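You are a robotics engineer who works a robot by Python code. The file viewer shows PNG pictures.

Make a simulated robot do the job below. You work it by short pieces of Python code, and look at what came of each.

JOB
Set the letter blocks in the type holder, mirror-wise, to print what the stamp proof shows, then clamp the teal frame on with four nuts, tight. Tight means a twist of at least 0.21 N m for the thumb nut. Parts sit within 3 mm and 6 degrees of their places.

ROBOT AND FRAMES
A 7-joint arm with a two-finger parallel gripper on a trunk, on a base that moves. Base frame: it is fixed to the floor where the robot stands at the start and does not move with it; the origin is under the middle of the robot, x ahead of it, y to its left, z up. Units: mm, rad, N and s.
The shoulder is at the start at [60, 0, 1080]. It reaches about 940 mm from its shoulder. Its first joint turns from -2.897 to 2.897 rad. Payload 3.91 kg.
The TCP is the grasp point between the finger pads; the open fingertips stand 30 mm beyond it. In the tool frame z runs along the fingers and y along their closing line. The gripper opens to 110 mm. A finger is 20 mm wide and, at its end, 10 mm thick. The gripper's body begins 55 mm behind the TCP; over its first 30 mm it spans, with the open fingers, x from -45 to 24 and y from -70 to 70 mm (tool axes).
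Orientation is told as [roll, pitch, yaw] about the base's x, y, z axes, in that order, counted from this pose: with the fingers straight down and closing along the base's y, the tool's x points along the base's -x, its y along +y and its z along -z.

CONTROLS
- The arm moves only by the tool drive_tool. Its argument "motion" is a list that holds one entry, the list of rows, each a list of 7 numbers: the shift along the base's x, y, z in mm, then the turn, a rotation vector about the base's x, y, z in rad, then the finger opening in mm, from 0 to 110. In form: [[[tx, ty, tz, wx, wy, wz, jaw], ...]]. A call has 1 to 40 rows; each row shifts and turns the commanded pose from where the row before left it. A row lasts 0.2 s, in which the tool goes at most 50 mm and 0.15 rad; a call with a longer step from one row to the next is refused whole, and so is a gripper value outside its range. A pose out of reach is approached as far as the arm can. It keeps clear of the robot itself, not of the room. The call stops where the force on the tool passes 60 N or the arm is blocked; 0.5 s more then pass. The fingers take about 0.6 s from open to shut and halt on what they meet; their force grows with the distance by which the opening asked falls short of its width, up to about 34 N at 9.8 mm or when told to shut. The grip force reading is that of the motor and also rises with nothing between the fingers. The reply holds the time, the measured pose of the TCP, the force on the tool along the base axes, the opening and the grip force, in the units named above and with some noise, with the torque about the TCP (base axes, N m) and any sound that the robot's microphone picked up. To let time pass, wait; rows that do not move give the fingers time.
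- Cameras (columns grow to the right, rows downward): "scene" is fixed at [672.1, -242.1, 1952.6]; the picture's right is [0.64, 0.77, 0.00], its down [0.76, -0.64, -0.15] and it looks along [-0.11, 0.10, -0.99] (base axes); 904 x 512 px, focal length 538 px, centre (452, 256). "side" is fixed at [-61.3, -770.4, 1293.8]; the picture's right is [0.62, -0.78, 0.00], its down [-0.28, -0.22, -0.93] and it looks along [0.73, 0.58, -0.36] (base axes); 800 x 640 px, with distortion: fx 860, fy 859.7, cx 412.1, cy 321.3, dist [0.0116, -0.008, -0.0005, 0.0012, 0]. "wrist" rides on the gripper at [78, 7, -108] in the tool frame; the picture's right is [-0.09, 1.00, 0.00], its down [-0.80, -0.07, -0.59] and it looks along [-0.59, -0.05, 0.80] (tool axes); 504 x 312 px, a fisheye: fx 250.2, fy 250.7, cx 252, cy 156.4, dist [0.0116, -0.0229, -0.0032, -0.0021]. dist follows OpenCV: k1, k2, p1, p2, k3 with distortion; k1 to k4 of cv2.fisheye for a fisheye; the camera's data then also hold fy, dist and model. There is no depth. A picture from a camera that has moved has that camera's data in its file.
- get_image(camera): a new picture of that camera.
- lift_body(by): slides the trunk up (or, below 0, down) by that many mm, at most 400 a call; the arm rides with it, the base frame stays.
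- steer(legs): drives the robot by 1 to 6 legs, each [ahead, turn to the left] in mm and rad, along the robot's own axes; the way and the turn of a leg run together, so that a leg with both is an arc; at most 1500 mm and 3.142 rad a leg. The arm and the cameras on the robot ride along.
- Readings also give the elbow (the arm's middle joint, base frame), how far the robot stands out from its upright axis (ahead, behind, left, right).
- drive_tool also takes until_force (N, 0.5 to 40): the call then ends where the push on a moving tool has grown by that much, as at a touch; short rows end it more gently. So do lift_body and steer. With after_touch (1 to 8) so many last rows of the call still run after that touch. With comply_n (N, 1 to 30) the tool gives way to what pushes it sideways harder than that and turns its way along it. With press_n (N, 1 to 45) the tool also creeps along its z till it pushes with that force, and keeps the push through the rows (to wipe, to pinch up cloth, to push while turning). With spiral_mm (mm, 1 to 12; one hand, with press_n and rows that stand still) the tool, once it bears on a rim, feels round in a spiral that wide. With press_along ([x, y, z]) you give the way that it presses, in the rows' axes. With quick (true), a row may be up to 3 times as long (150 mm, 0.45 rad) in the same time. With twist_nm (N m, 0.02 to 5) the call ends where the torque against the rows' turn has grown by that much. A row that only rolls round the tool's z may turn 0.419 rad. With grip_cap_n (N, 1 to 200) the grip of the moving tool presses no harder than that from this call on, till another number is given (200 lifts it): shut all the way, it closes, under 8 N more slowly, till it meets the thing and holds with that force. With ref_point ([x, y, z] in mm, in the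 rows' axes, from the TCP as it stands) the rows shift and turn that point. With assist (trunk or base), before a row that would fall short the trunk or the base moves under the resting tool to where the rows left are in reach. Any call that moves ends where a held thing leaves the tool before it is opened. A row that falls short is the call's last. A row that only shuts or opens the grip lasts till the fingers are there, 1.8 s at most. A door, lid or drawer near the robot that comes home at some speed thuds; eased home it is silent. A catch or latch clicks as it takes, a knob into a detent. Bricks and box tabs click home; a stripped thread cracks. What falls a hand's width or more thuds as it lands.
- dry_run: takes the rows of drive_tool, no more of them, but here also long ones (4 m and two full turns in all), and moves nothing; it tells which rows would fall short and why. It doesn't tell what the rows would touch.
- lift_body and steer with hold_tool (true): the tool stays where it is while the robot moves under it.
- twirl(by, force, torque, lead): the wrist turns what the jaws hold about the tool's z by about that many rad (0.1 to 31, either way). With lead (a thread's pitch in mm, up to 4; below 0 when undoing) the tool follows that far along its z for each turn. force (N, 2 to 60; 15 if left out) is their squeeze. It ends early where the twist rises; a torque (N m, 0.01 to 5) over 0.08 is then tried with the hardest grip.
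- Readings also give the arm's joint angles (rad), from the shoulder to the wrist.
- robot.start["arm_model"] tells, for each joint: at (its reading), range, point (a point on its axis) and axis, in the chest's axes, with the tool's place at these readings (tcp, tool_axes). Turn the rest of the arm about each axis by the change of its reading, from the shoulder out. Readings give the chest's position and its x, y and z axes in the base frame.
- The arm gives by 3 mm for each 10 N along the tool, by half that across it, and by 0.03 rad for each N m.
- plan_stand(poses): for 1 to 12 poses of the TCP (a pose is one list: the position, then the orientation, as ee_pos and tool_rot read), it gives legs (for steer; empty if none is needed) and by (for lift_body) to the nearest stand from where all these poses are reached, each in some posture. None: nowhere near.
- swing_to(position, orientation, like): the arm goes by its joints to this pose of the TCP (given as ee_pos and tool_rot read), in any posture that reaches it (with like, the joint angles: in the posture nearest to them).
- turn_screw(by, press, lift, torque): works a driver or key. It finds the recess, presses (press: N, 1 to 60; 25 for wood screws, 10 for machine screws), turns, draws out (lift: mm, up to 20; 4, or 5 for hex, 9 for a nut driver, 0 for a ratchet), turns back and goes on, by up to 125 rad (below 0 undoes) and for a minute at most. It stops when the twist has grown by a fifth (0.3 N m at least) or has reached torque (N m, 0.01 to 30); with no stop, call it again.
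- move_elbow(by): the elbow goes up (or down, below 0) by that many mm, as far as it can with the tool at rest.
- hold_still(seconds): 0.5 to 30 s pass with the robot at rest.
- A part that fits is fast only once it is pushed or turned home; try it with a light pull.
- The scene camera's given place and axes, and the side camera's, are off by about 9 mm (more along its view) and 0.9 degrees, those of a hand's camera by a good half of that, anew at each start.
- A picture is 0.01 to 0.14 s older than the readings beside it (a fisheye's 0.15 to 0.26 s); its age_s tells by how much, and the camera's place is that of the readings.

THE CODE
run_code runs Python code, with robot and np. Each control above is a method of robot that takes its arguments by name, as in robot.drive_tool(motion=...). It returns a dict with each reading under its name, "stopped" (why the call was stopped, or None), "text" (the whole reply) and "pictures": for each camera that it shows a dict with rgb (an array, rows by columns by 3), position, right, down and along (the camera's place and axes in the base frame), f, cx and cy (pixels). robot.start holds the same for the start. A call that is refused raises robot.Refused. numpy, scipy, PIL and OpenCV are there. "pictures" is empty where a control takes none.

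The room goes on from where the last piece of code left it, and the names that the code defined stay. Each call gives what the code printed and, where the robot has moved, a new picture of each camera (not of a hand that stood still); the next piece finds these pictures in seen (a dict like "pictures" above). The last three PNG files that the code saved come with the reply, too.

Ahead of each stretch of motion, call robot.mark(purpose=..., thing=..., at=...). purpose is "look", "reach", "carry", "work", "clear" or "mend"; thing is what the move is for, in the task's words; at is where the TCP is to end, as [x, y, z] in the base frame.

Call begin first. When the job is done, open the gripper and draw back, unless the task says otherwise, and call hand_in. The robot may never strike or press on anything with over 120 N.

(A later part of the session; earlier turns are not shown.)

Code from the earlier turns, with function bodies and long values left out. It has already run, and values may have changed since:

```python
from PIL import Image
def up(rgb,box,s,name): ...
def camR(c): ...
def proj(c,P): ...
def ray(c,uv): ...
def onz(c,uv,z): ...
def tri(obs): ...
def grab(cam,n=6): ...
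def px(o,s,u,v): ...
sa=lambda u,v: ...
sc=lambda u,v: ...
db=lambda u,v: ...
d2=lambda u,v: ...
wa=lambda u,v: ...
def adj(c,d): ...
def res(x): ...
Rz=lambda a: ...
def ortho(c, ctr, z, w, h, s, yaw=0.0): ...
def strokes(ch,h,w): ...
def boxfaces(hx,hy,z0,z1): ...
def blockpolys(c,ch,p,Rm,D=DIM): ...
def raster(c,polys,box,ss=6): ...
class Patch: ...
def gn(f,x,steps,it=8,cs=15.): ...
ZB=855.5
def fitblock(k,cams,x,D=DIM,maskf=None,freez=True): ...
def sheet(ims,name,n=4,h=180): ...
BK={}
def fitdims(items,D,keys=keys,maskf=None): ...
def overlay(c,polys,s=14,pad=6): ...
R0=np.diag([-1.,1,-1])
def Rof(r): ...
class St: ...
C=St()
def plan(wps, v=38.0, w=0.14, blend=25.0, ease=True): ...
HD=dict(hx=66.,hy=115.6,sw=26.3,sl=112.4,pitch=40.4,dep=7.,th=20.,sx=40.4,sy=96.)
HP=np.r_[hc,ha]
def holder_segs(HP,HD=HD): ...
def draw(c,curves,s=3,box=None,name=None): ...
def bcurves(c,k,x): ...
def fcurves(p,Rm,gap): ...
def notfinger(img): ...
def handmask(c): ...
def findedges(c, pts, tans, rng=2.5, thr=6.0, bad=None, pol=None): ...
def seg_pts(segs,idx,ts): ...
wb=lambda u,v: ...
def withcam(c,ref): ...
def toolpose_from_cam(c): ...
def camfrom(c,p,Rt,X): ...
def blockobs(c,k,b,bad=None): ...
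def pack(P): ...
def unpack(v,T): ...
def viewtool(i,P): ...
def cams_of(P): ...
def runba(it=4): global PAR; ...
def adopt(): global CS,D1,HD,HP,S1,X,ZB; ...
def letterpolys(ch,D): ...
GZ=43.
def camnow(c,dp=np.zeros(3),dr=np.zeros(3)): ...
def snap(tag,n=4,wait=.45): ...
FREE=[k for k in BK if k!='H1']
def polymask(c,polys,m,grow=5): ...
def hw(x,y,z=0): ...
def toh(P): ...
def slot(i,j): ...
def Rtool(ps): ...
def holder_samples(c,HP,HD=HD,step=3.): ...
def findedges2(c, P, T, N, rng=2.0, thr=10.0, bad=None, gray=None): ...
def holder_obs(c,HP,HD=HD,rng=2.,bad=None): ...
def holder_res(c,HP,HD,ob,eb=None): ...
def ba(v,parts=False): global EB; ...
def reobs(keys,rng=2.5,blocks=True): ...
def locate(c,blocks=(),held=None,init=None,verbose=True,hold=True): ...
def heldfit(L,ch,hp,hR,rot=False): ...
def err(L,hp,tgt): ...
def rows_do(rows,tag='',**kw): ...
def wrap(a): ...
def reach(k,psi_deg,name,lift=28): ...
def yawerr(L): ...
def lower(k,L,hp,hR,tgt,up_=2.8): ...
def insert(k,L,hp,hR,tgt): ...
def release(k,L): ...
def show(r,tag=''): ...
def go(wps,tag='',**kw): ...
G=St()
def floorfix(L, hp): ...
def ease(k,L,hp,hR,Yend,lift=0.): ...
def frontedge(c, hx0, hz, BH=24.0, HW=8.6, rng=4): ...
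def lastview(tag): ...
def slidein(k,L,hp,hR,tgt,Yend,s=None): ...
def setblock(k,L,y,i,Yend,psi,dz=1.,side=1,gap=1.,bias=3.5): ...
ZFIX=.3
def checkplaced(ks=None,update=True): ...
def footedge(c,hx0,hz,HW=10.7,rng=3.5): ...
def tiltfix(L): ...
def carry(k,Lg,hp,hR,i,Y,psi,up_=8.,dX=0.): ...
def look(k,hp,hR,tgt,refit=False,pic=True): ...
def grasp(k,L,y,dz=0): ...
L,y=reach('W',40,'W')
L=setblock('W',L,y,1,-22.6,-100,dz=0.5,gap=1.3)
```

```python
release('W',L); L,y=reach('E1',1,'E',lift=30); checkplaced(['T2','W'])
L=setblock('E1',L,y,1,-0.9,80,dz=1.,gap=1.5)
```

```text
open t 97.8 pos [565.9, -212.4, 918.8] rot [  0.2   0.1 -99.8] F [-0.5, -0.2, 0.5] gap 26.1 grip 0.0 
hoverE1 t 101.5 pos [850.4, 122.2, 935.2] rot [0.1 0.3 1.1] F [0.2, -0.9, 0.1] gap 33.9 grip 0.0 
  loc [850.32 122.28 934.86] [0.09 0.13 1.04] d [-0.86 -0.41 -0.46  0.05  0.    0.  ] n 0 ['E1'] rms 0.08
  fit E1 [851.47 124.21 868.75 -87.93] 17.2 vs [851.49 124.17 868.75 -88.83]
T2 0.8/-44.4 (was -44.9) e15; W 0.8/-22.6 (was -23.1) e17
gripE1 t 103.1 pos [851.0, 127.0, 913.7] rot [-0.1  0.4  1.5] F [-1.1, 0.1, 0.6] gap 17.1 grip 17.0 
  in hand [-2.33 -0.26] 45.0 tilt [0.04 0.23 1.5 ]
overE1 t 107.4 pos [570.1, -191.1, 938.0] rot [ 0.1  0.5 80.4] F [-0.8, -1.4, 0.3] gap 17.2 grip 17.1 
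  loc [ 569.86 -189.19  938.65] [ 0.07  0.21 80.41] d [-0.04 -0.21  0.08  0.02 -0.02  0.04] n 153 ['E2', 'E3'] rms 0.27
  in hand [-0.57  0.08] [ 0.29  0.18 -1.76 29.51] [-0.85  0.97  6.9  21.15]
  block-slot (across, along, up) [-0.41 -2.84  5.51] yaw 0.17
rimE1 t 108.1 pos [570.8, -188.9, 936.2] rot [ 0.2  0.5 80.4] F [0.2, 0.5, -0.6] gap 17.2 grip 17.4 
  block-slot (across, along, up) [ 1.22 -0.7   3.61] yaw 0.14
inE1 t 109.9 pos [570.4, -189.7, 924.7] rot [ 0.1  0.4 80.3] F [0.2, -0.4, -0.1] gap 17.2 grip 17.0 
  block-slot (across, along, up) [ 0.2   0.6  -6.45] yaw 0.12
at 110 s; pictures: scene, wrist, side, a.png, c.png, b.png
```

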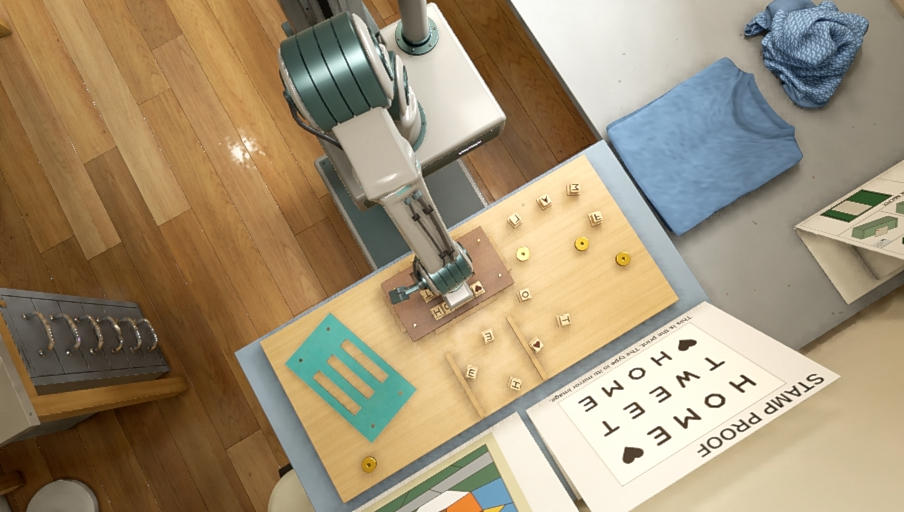

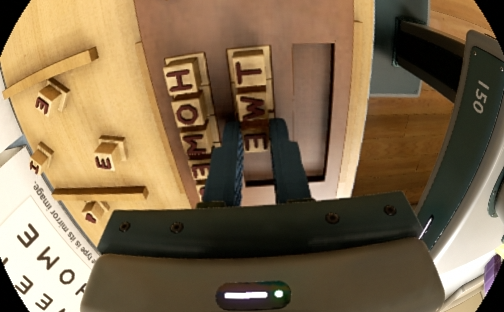

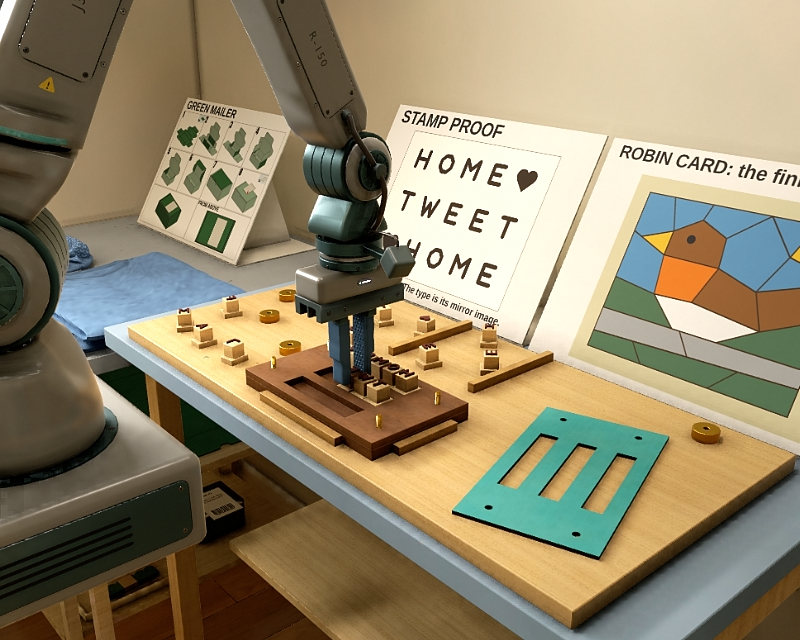

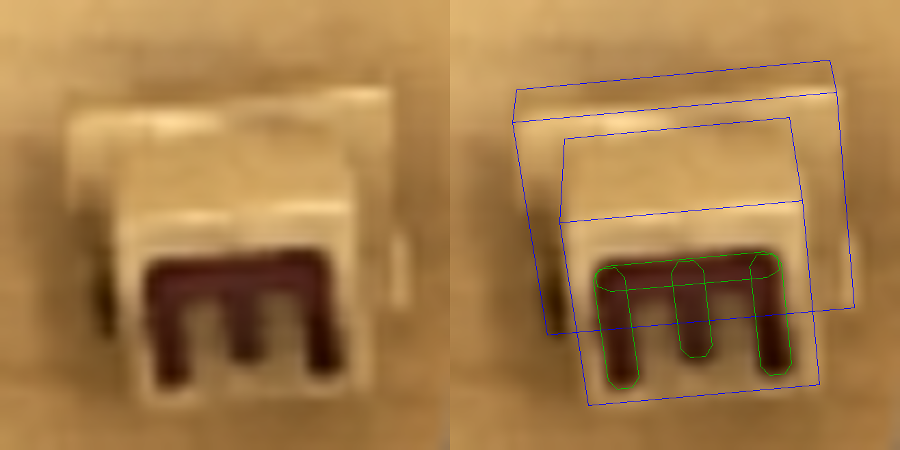

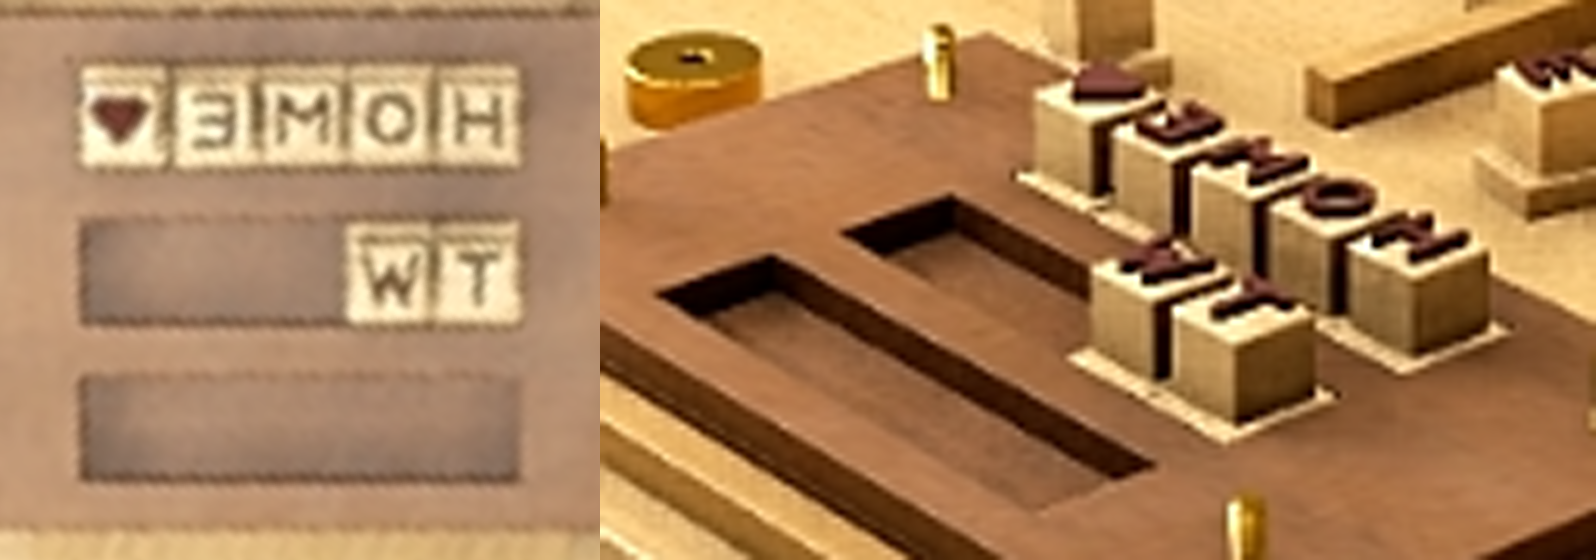

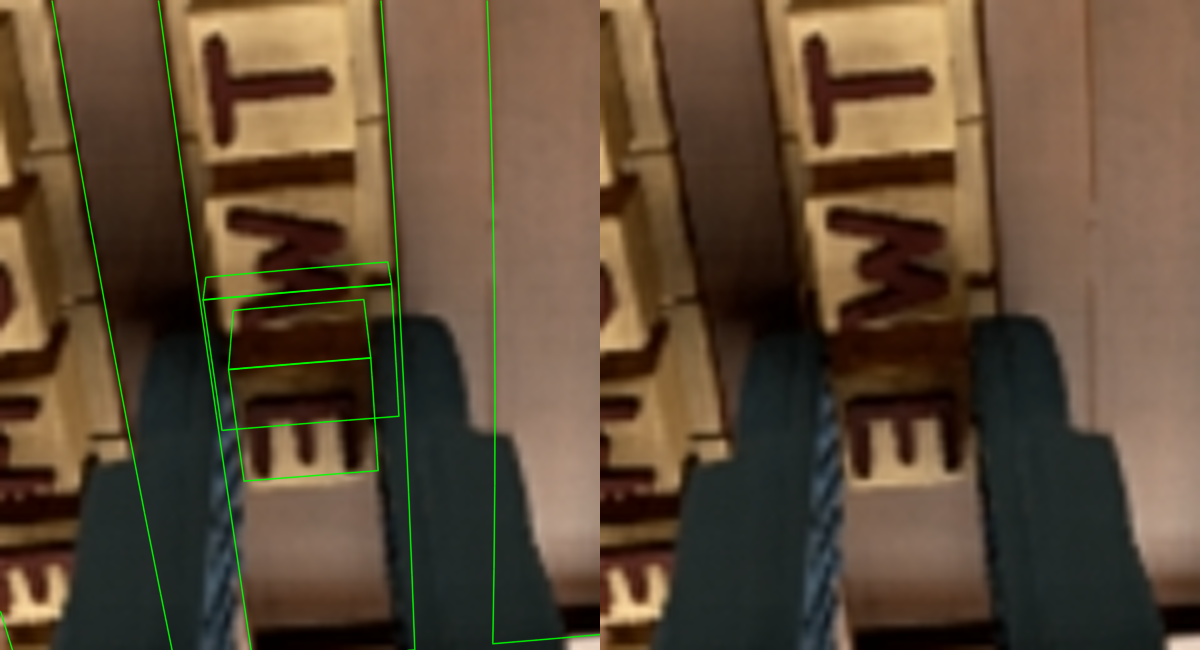

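```python
release('E1',L); L,y=reach('E2',67,'E',lift=28); checkplaced(['T2','W','E1'])
L=setblock('E2',L,y,1,21.1,-100,dz=2.,gap=2.4,bias=4.5)
```

```text
open t 110.7 pos [570.4, -189.7, 924.6] rot [ 0.   0.2 80.4] F [0.3, -0.3, 0.0] gap 26.5 grip 0.0 
hoverE2 t 112.4 pos [699.8, -194.1, 935.9] rot [-0.2 -0.1 66.8] F [0.9, -0.4, -0.5] gap 34.1 grip 0.0 
  loc [ 700.12 -194.26  938.41] [-0.07 -0.11 66.81] d [-0.57  0.8   2.32  0.06  0.16  0.02] n 188 ['H2', 'E2', 'E3'] rms 0.3
  fit E2 [ 700.74 -195.81  868.75  159.36] 13.5 vs [ 700.56 -195.52  868.75  156.92]
T2 1.1/-44.2 (was -44.9) e15; W 0.9/-22.5 (was -23.1) e17; E1 1.3/1.6 (was -0.3) e14
gripE2 t 113.9 pos [700.5, -196.6, 910.5] rot [-0.1  0.  68. ] F [0.1, 0.5, 0.9] gap 17.2 grip 17.0 
  in hand [-0.85 -0.02] 42.8 tilt [-0.16 -0.16 68.06]
overE2 t 119.6 pos [575.9, -164.4, 934.4] rot [  0.    0.1 -99.9] F [0.7, -0.3, 0.0] gap 17.2 grip 16.9 
  loc [ 574.87 -163.86  937.78] [ -0.07   0.08 -99.75] d [ 0.96 -0.8   1.97  0.02  0.05 -0.01] n 141 ['V2', 'E3'] rms 0.3
  in hand [-1.05 -0.06] [-0.35  0.16 -0.2  58.83] [-0.73  0.13 -0.29 86.14]
  block-slot (across, along, up) [ 0.23 -0.5   6.86] yaw 0.01
rimE2 t 120.5 pos [573.9, -166.2, 930.3] rot [  0.    0.1 -99.8] F [-0.6, 0.5, -1.0] gap 17.2 grip 17.0 
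  block-slot (across, along, up) [-0.34 -0.13  1.73] yaw 0.1
inE2 t 122.3 pos [573.2, -168.4, 923.0] rot [ -0.1   0.1 -99.9] F [-0.6, -0.7, 2.6] gap 17.2 grip 16.6 
  block-slot (across, along, up) [-0.44  0.38 -7.31] yaw 0.0
at 122 s; pictures: scene, wrist, side, a.png, c.png, b.png
```

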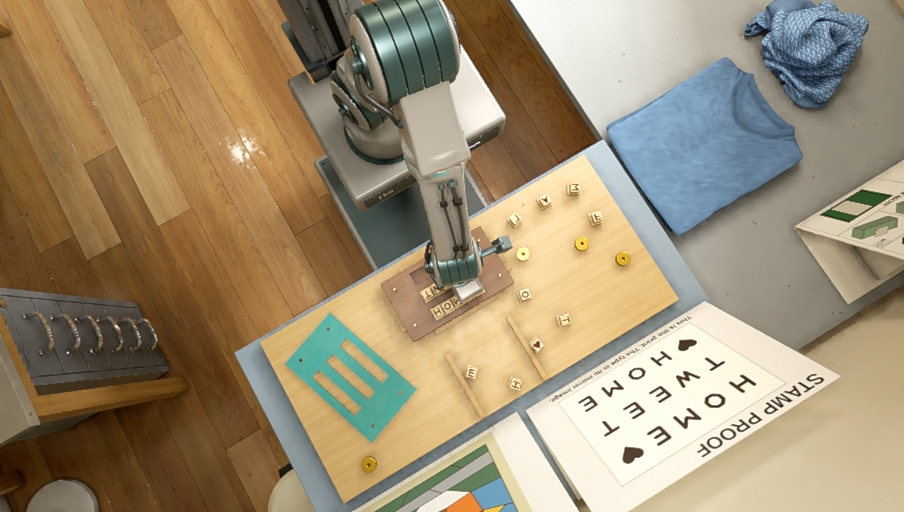

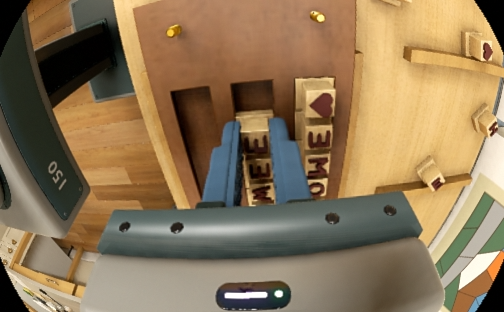

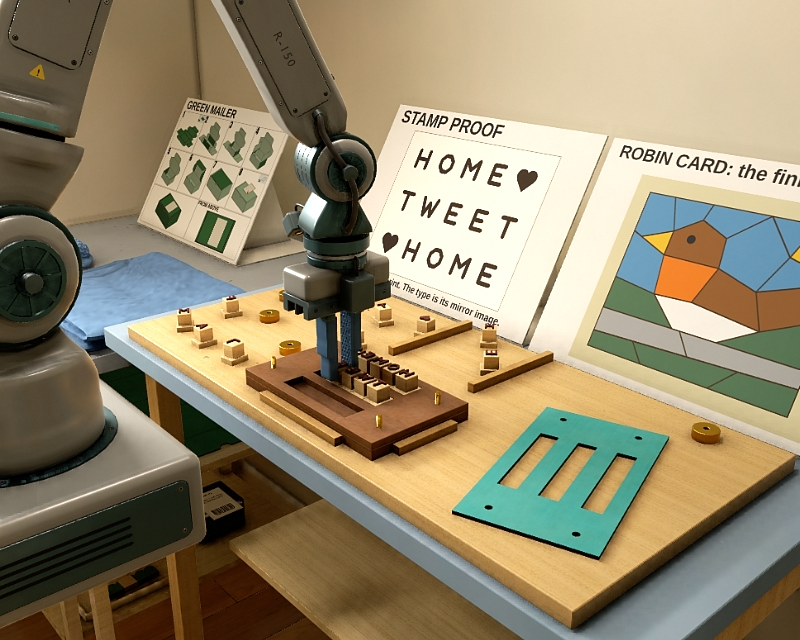

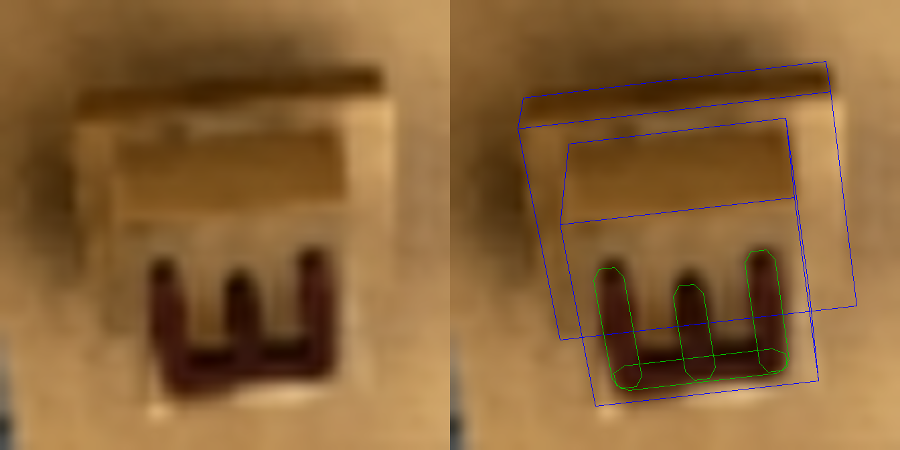

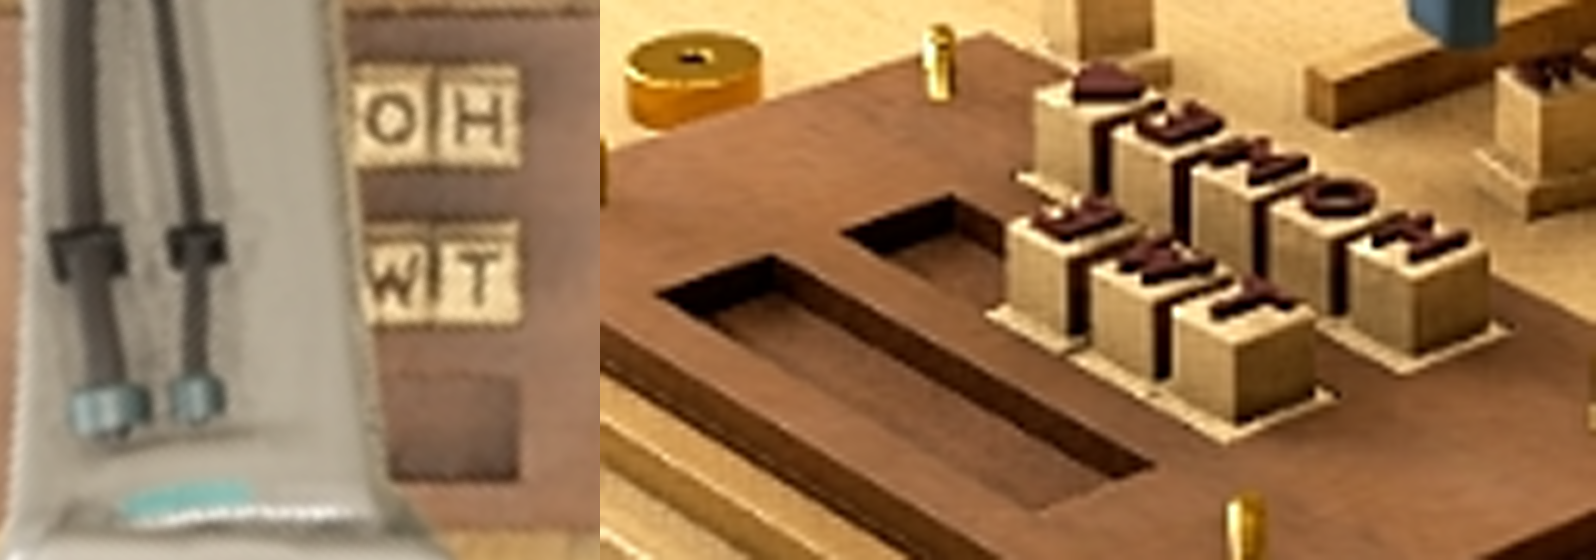

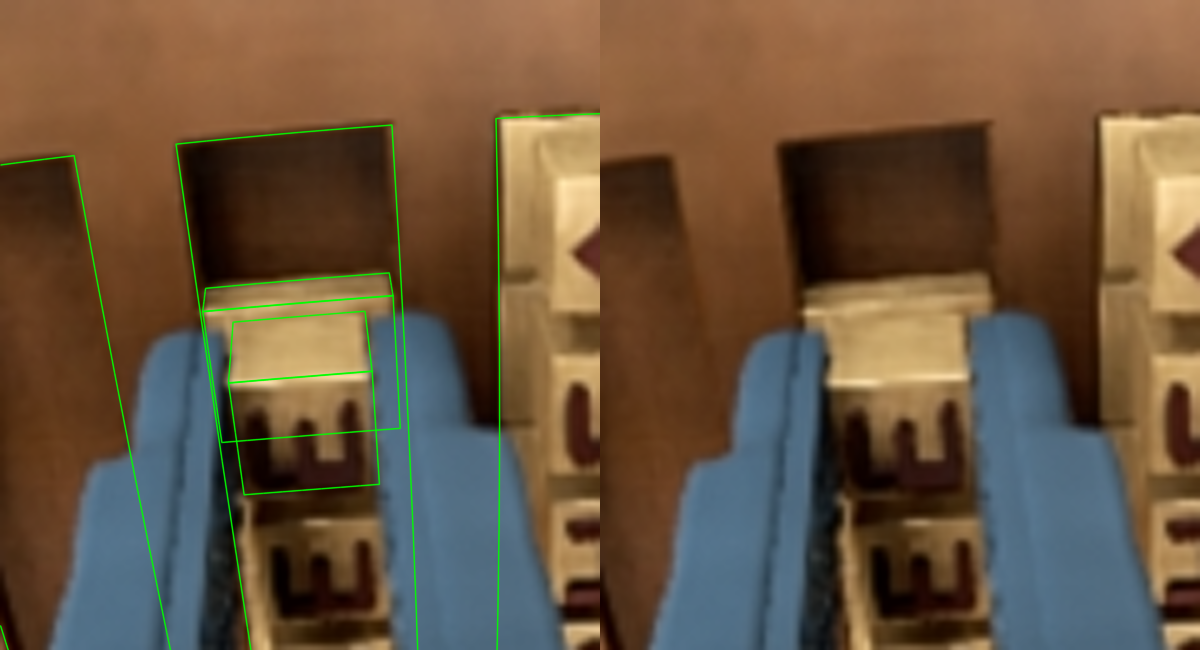

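```python
release('E2',L); L,y=reach('T1',-28,'T',lift=28); checkplaced(['T2','W','E1','E2'])
```

```text
open t 122.9 pos [573.3, -166.5, 922.3] rot [ -0.1   0.  -99.9] F [-0.2, -0.8, 0.1] gap 26.1 grip 0.1 
hoverT1 t 125.8 pos [772.0, -60.0, 934.6] rot [  0.    0.2 -28.4] F [-0.3, -0.4, 0.9] gap 34.3 grip 0.1 
  loc [771.05 -60.01 937.32] [  0.02   0.16 -28.48] d [ 0.06  0.99  2.1   0.01  0.03 -0.07] n 81 ['T1', 'O2'] rms 0.61
  fit T1 [772.41 -62.16 868.75  63.47] 11.6 vs [772.42 -61.54 868.75  61.59]
T2 0.8/-44.5 (was -44.9) e15; W 0.9/-22.5 (was -23.1) e18; E1 1.0/-0.3 (was -0.3) e17; E2 0.4/21.6 (was 21.5) e15
at 126 s; pictures: scene, wrist, side, a.png, c.png
```

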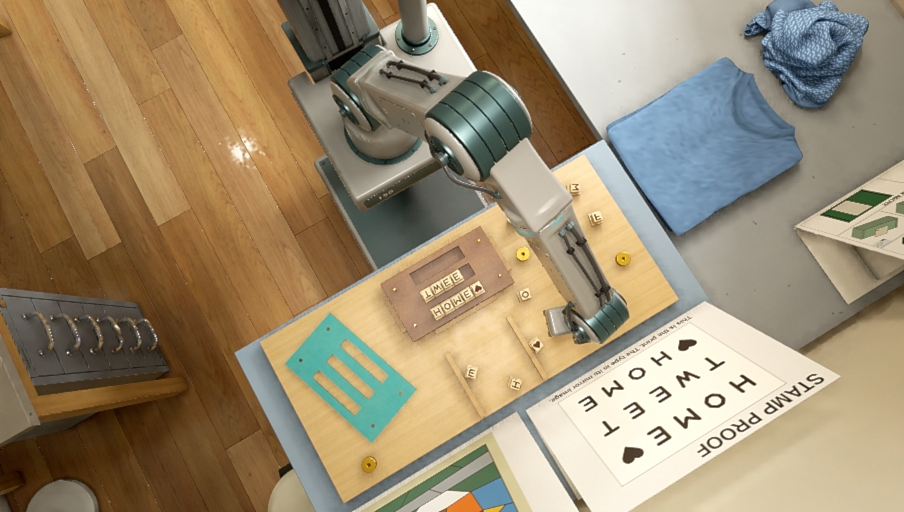

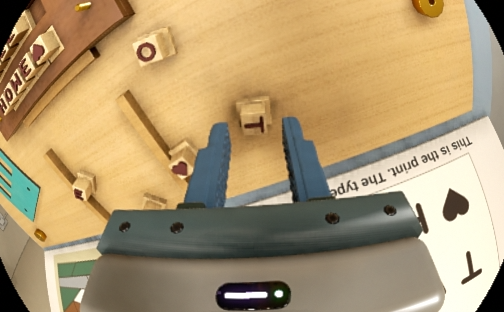

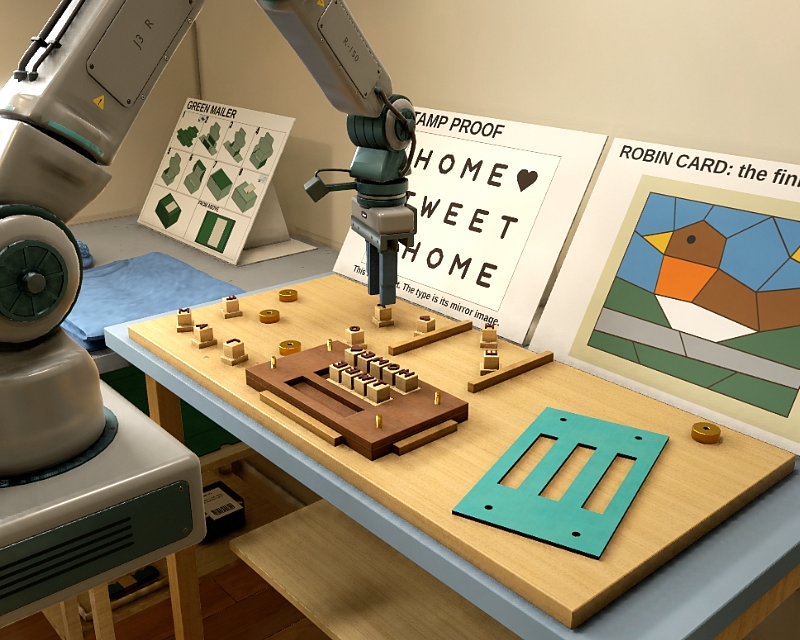

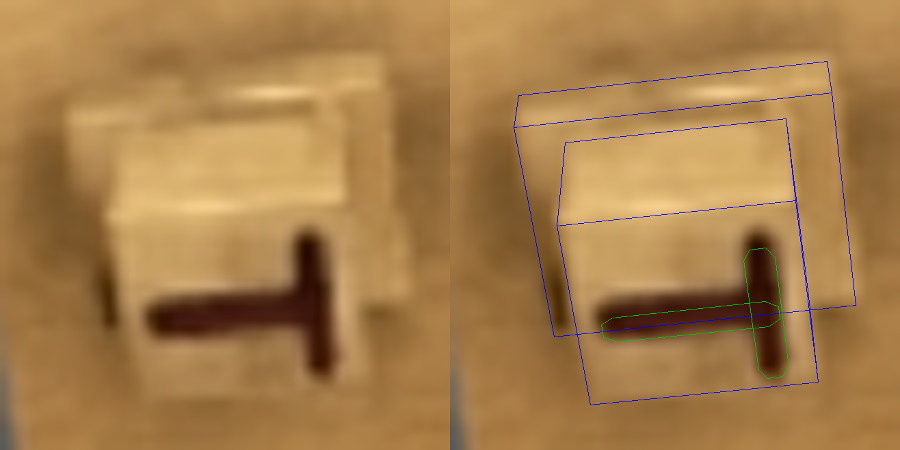

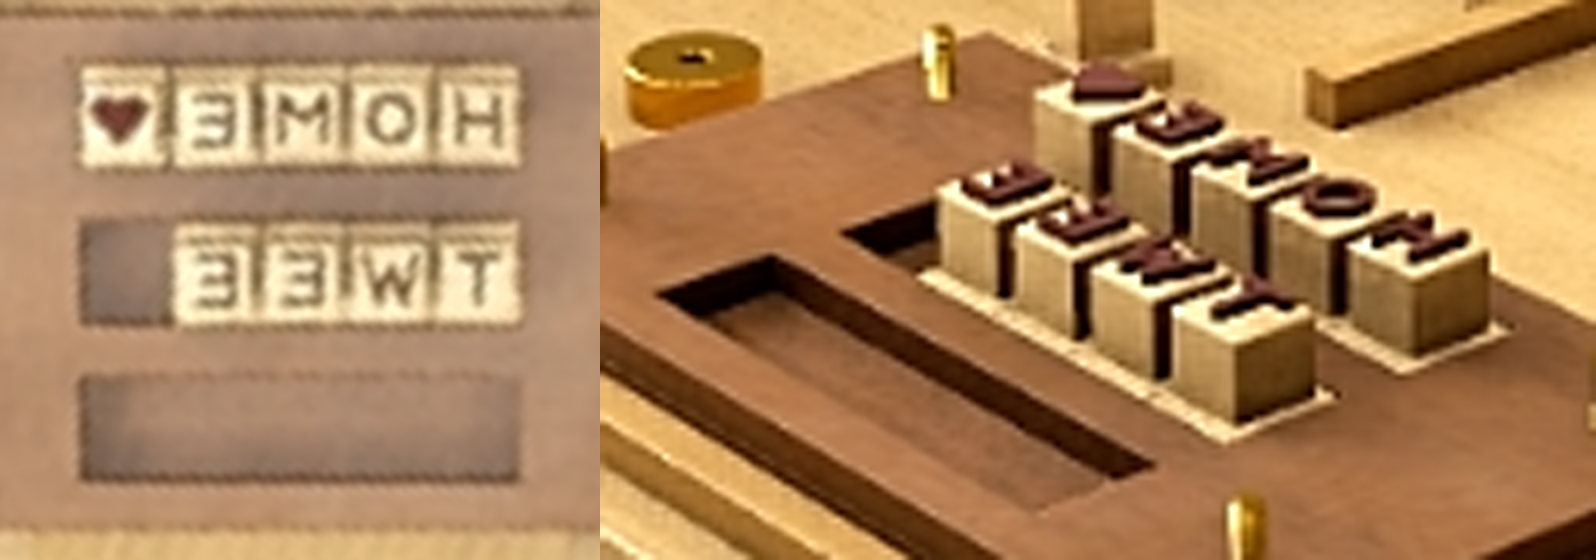

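```python
def lastblock(k,L,y,i,Y,psi,dz=1.5):
    Lg,hp,hR=grasp(k,L,y,dz); G.hp,G.hR=hp,hR; assert 15.5<C.r['finger_gap']<18.5
    L=carry(k,Lg,hp,hR,i,Y+2.5,psi,up_=6.5); tgt=hw((1-i)*HD['pitch'],Y); G.tgt=tgt
    L=lower(k,L,hp,hR,tgt,up_=2.8); G.L=L
    if abs(L['err'][0])<2 and abs(L['err'][1])<1.6 and L['err'][2]>0: L=slidein(k,L,hp,hR,tgt,Y); G.L=L
    return L
L=lastblock('T1',L,y,1,43.9,-100)
```

```text
gripT1 t 127.3 pos [773.5, -65.6, 912.1] rot [  0.1   0.3 -27.5] F [0.3, 0.8, 1.1] gap 17.2 grip 16.9 
  in hand [1.62 0.31] 43.8 tilt [ -0.05   0.15 -27.58]
overT1 t 130.7 pos [577.7, -143.8, 937.6] rot [  0.1   0.2 -99.6] F [-0.6, -0.6, -0.4] gap 17.2 grip 16.7 
  loc [ 578.06 -145.06  938.97] [  0.03   0.09 -99.46] d [ 0.98 -0.4   2.38  0.02  0.04  0.04] n 157 ['V2'] rms 0.29
  in hand [ 1.89 -0.33] [ 3.    0.81 -8.48 36.6 ] [ 2.65  0.17  0.13 90.83]
  block-slot (across, along, up) [0.26 0.97 7.12] yaw 0.29
rimT1 t 131.6 pos [577.0, -148.6, 934.4] rot [  0.1   0.2 -99.6] F [0.3, -0.2, -1.0] gap 17.2 grip 17.0 
  block-slot (across, along, up) [-0.17 -0.48  2.97] yaw 0.2
inT1 t 133.4 pos [576.3, -146.9, 923.9] rot [  0.2   0.2 -99.6] F [0.2, -0.6, 3.2] gap 17.2 grip 16.7 
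  block-slot (across, along, up) [-0.24 -0.06 -6.92] yaw 0.21
at 133 s; pictures: scene, wrist, side, b.png
```

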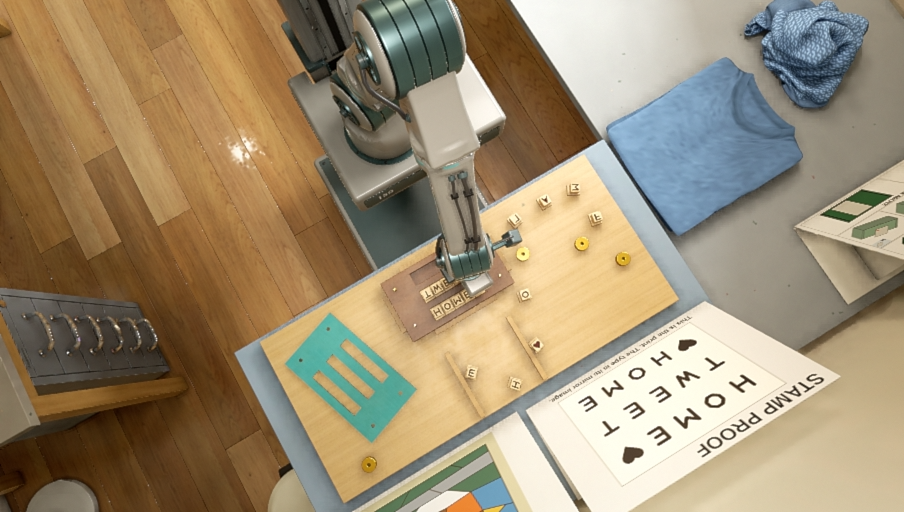

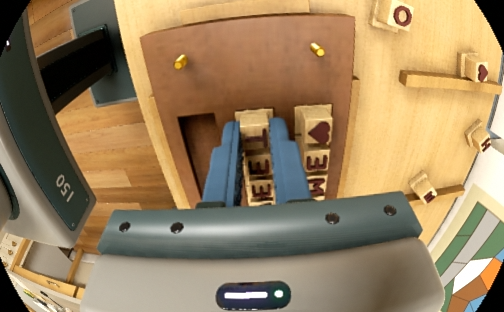

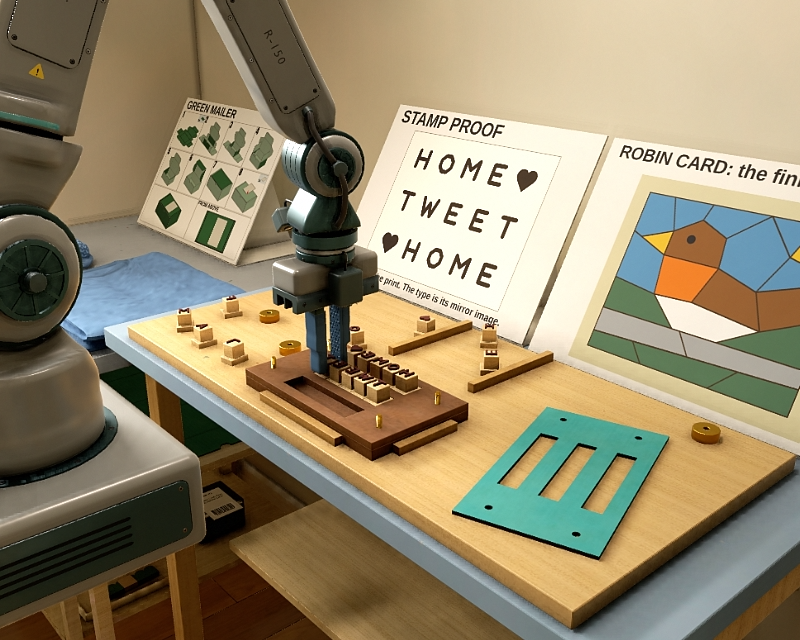

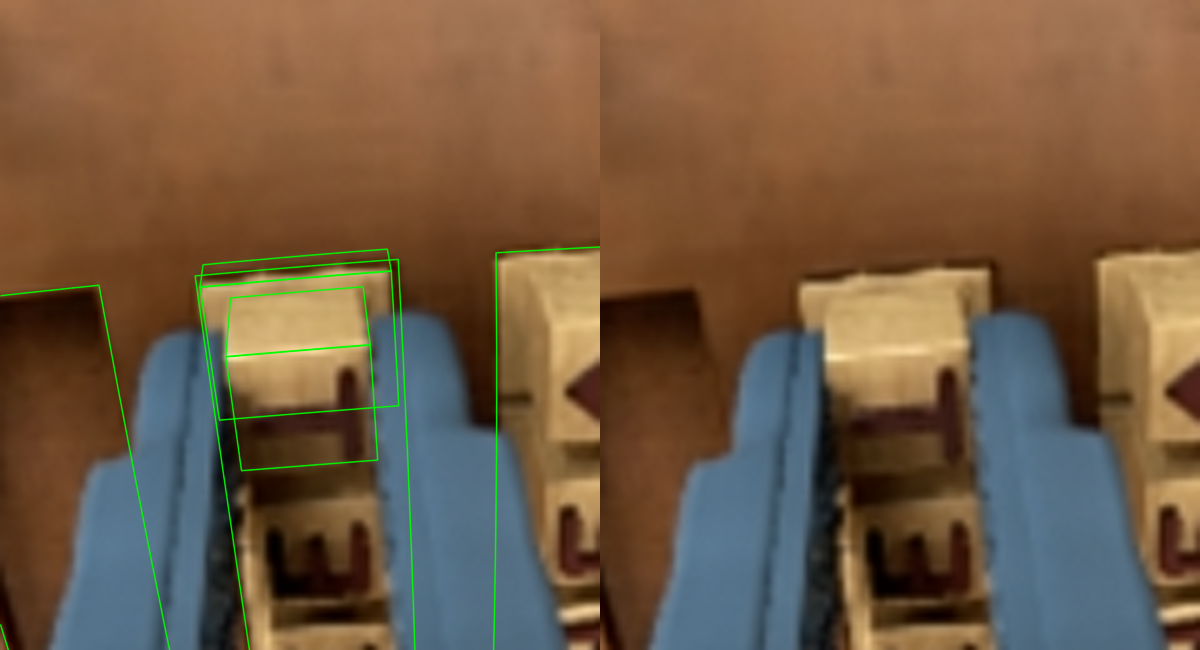

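```python
release('T1',L); L,y=reach('V2',-89,'heart',lift=28); checkplaced(['E2','T1'])
L=setblock('V2',L,y,2,-44.8,80,dz=2.5,gap=2.,bias=2.5)
```

```text
open t 134.0 pos [576.3, -147.4, 923.2] rot [   0.3    0.1 -100.2] F [-0.7, 0.6, -0.9] gap 26.1 grip 0.0 
hoverV2 t 136.2 pos [773.3, -133.9, 936.1] rot [  0.1   0.1 -89.7] F [-0.1, -0.7, -0.5] gap 34.2 grip 0.2 
  loc [ 774.36 -134.36  937.18] [ -0.13   0.08 -89.7 ] d [ 0.57 -0.34  1.49  0.07  0.1   0.04] n 124 ['V2', 'O2'] rms 0.65
  fit V2 [ 773.58 -136.02  868.75  180.37] 15.2 vs [ 773.5  -134.34  868.75  180.81]
E2 0.4/21.6 (was 21.5) e16; T1 0.3/44.8 (was 43.8) e16
gripV2 t 137.9 pos [773.6, -136.1, 911.8] rot [ -0.1   0.1 -89.2] F [0.1, -0.7, -0.2] gap 17.0 grip 17.0 
  in hand [ 0.35 -0.36] 43.6 tilt [ -0.19   0.04 -89.19]
overV2 t 143.6 pos [522.9, -221.8, 937.0] rot [-0.1  0.1 80.2] F [-0.8, -0.6, 0.2] gap 17.0 grip 17.1 
  loc [ 522.52 -220.83  939.25] [-0.14 -0.05 80.06] d [-0.2  -0.63  1.32  0.04 -0.01  0.  ] n 70 ['E3'] rms 0.25
  in hand [ 1.03 -0.  ] [ 2.15  0.65  3.73 38.08] [-0.94  0.78 -0.83 16.8 ]
  block-slot (across, along, up) [-1.68  1.59  7.59] yaw -0.19
rimV2 t 144.5 pos [524.3, -224.4, 931.3] rot [-0.2  0.1 80. ] F [0.1, -0.8, -0.4] gap 17.0 grip 17.0 
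  block-slot (across, along, up) [ 0.7  -1.11  3.24] yaw -0.19
inV2 t 146.3 pos [523.7, -224.7, 922.8] rot [-0.2  0.  80.2] F [1.0, 1.5, 5.7] gap 17.0 grip 17.6 
  block-slot (across, along, up) [ 0.17  0.11 -8.02] yaw -0.15
at 146 s; pictures: scene, wrist, side, a.png, c.png, b.png
```

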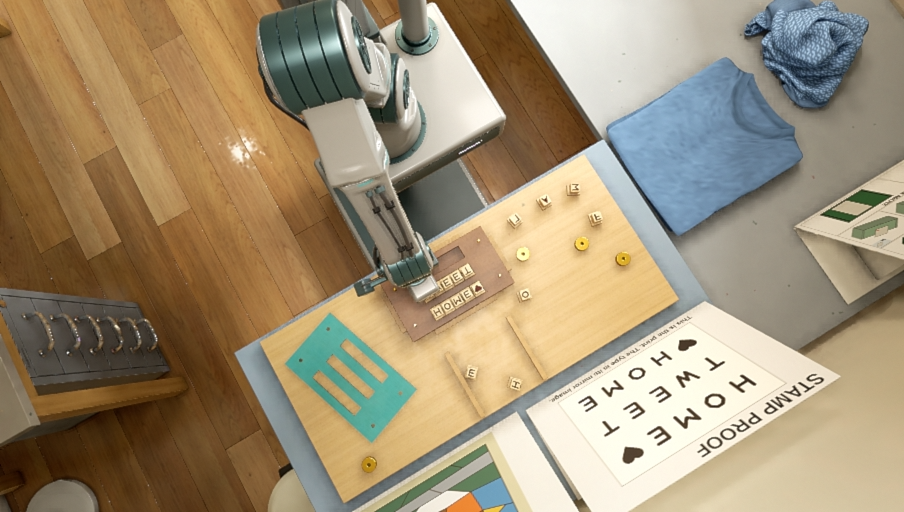

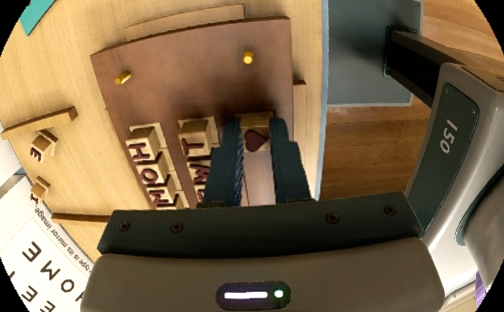

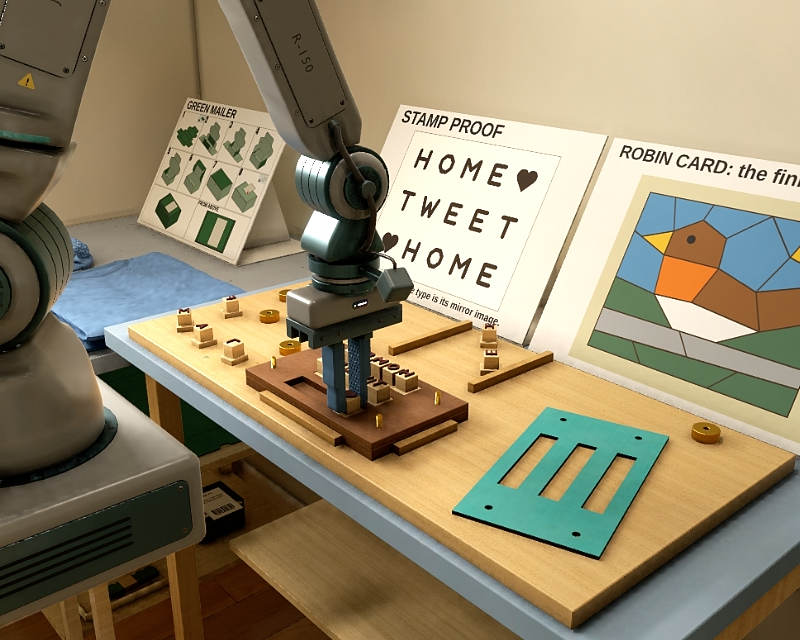

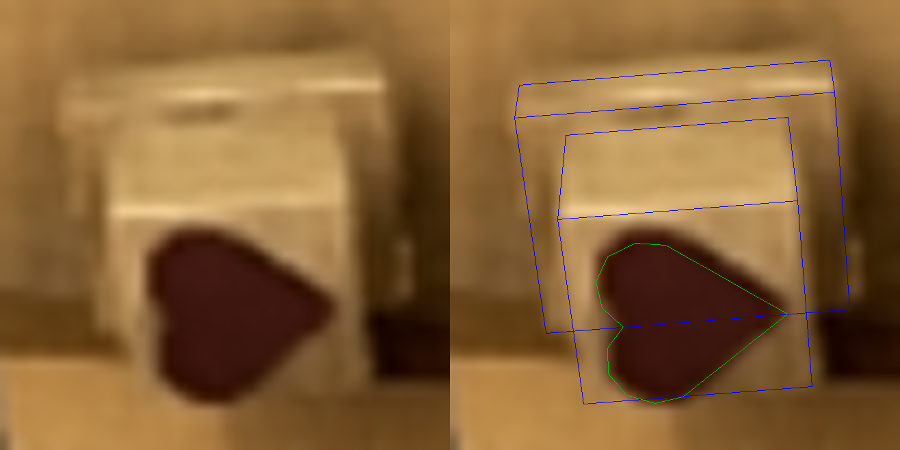

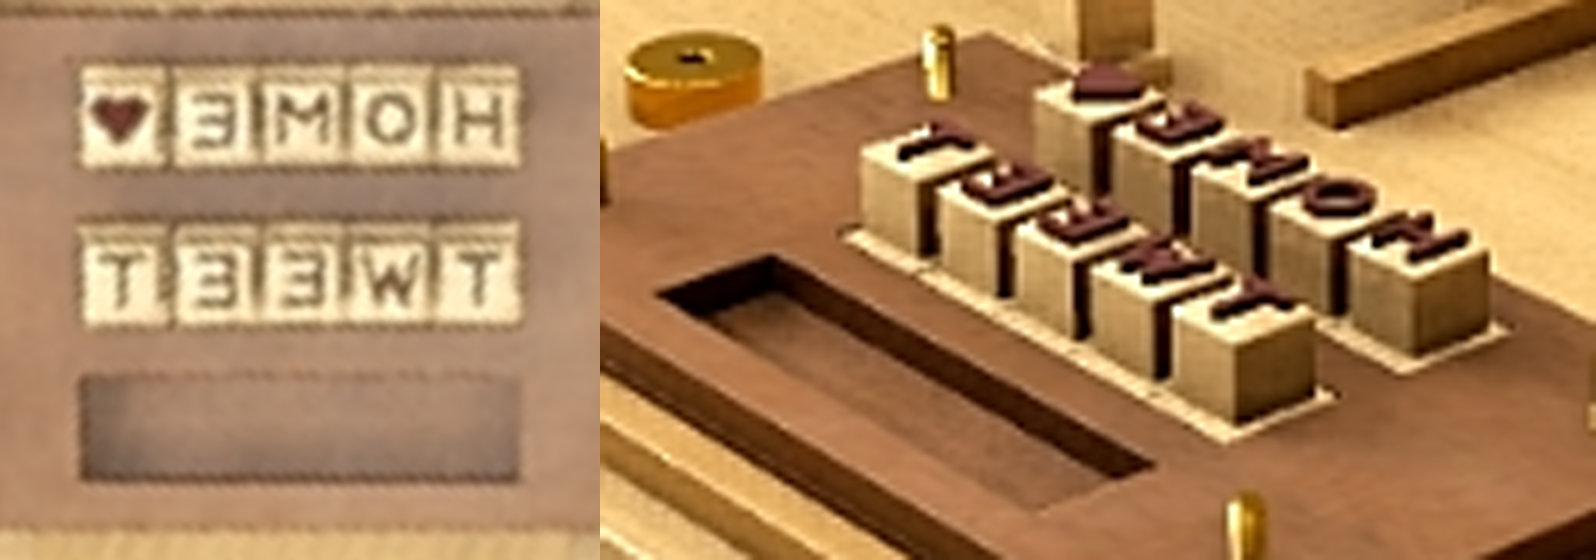

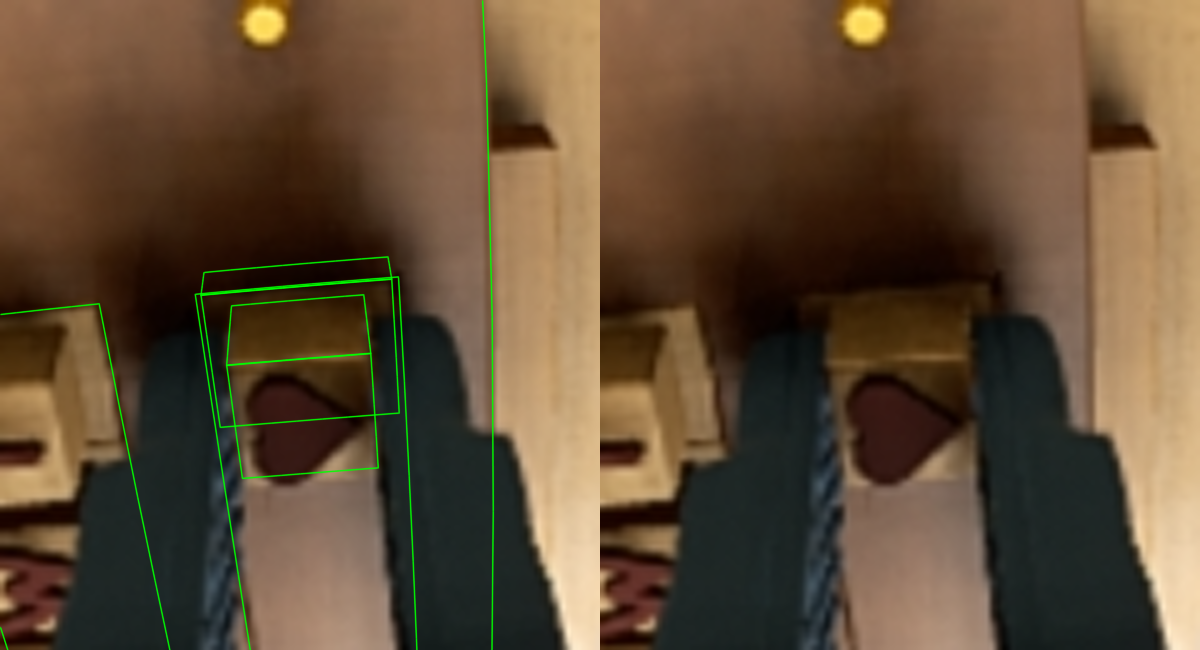

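```python
release('V2',L); L,y=reach('H2',120,'H',lift=30); checkplaced(['V2'])
L=setblock('H2',L,y,2,-22.9,80,dz=1.5,gap=1.8,bias=4.)
```

```text
open t 147.3 pos [523.7, -224.7, 922.7] rot [-0.2  0.1 80. ] F [0.8, -0.4, -0.5] gap 26.4 grip 0.0 
hoverH2 t 150.0 pos [803.4, -213.9, 935.6] rot [ -0.1   0.  120.4] F [0.0, 0.3, 0.1] gap 33.9 grip 0.1 
  loc [ 803.22 -214.89  936.47] [ -0.11  -0.23 120.36] d [-0.68 -0.82  2.23  0.04  0.07  0.  ] n 63 ['H2', 'E3'] rms 0.35
  fit H2 [ 802.01 -214.8   868.75   31.12] 15.0 vs [ 801.99 -214.85  868.75   30.42]
V2 -38.6/-44.5 (was -44.7) e13
gripH2 t 151.4 pos [801.5, -217.1, 911.5] rot [  0.2   0.3 120.8] F [0.2, 0.2, 0.1] gap 17.2 grip 17.1 
  in hand [ 0.55 -0.01] 42.1 tilt [  0.15   0.25 120.86]
overH2 t 154.7 pos [528.2, -201.9, 936.4] rot [-0.2  0.3 80.2] F [-0.3, 0.1, -0.6] gap 17.2 grip 16.5 
  loc [ 528.57 -201.14  937.55] [-0.12  0.18 80.25] d [ 0.92 -1.18  0.43  0.04 -0.01 -0.01] n 96 ['E3'] rms 0.14
  in hand [0.88 0.44] [ 1.59  1.47 19.11 32.43] [ 2.89  0.69 -5.89 28.16]
  block-slot (across, along, up) [ 0.93 -1.38  7.4 ] yaw 0.01
rimH2 t 155.6 pos [527.0, -201.7, 931.8] rot [-0.2  0.3 80.2] F [0.3, 0.8, -0.6] gap 17.2 grip 16.6 
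  block-slot (across, along, up) [-0.18  0.17  4.69] yaw -0.01
inH2 t 157.8 pos [527.1, -203.5, 923.6] rot [-0.2  0.3 80.2] F [-0.3, 0.0, 1.4] gap 17.2 grip 17.1 STOP stopped in row 8: the force on the tool changed by as much as was asked; the commanded pose now lies on the row's line, as far along as the tool got
  block-slot (across, along, up) [ 0.05  0.2  -6.02] yaw -0.03
at 158 s; pictures: scene, wrist, side, a.png, c.png, b.png
```

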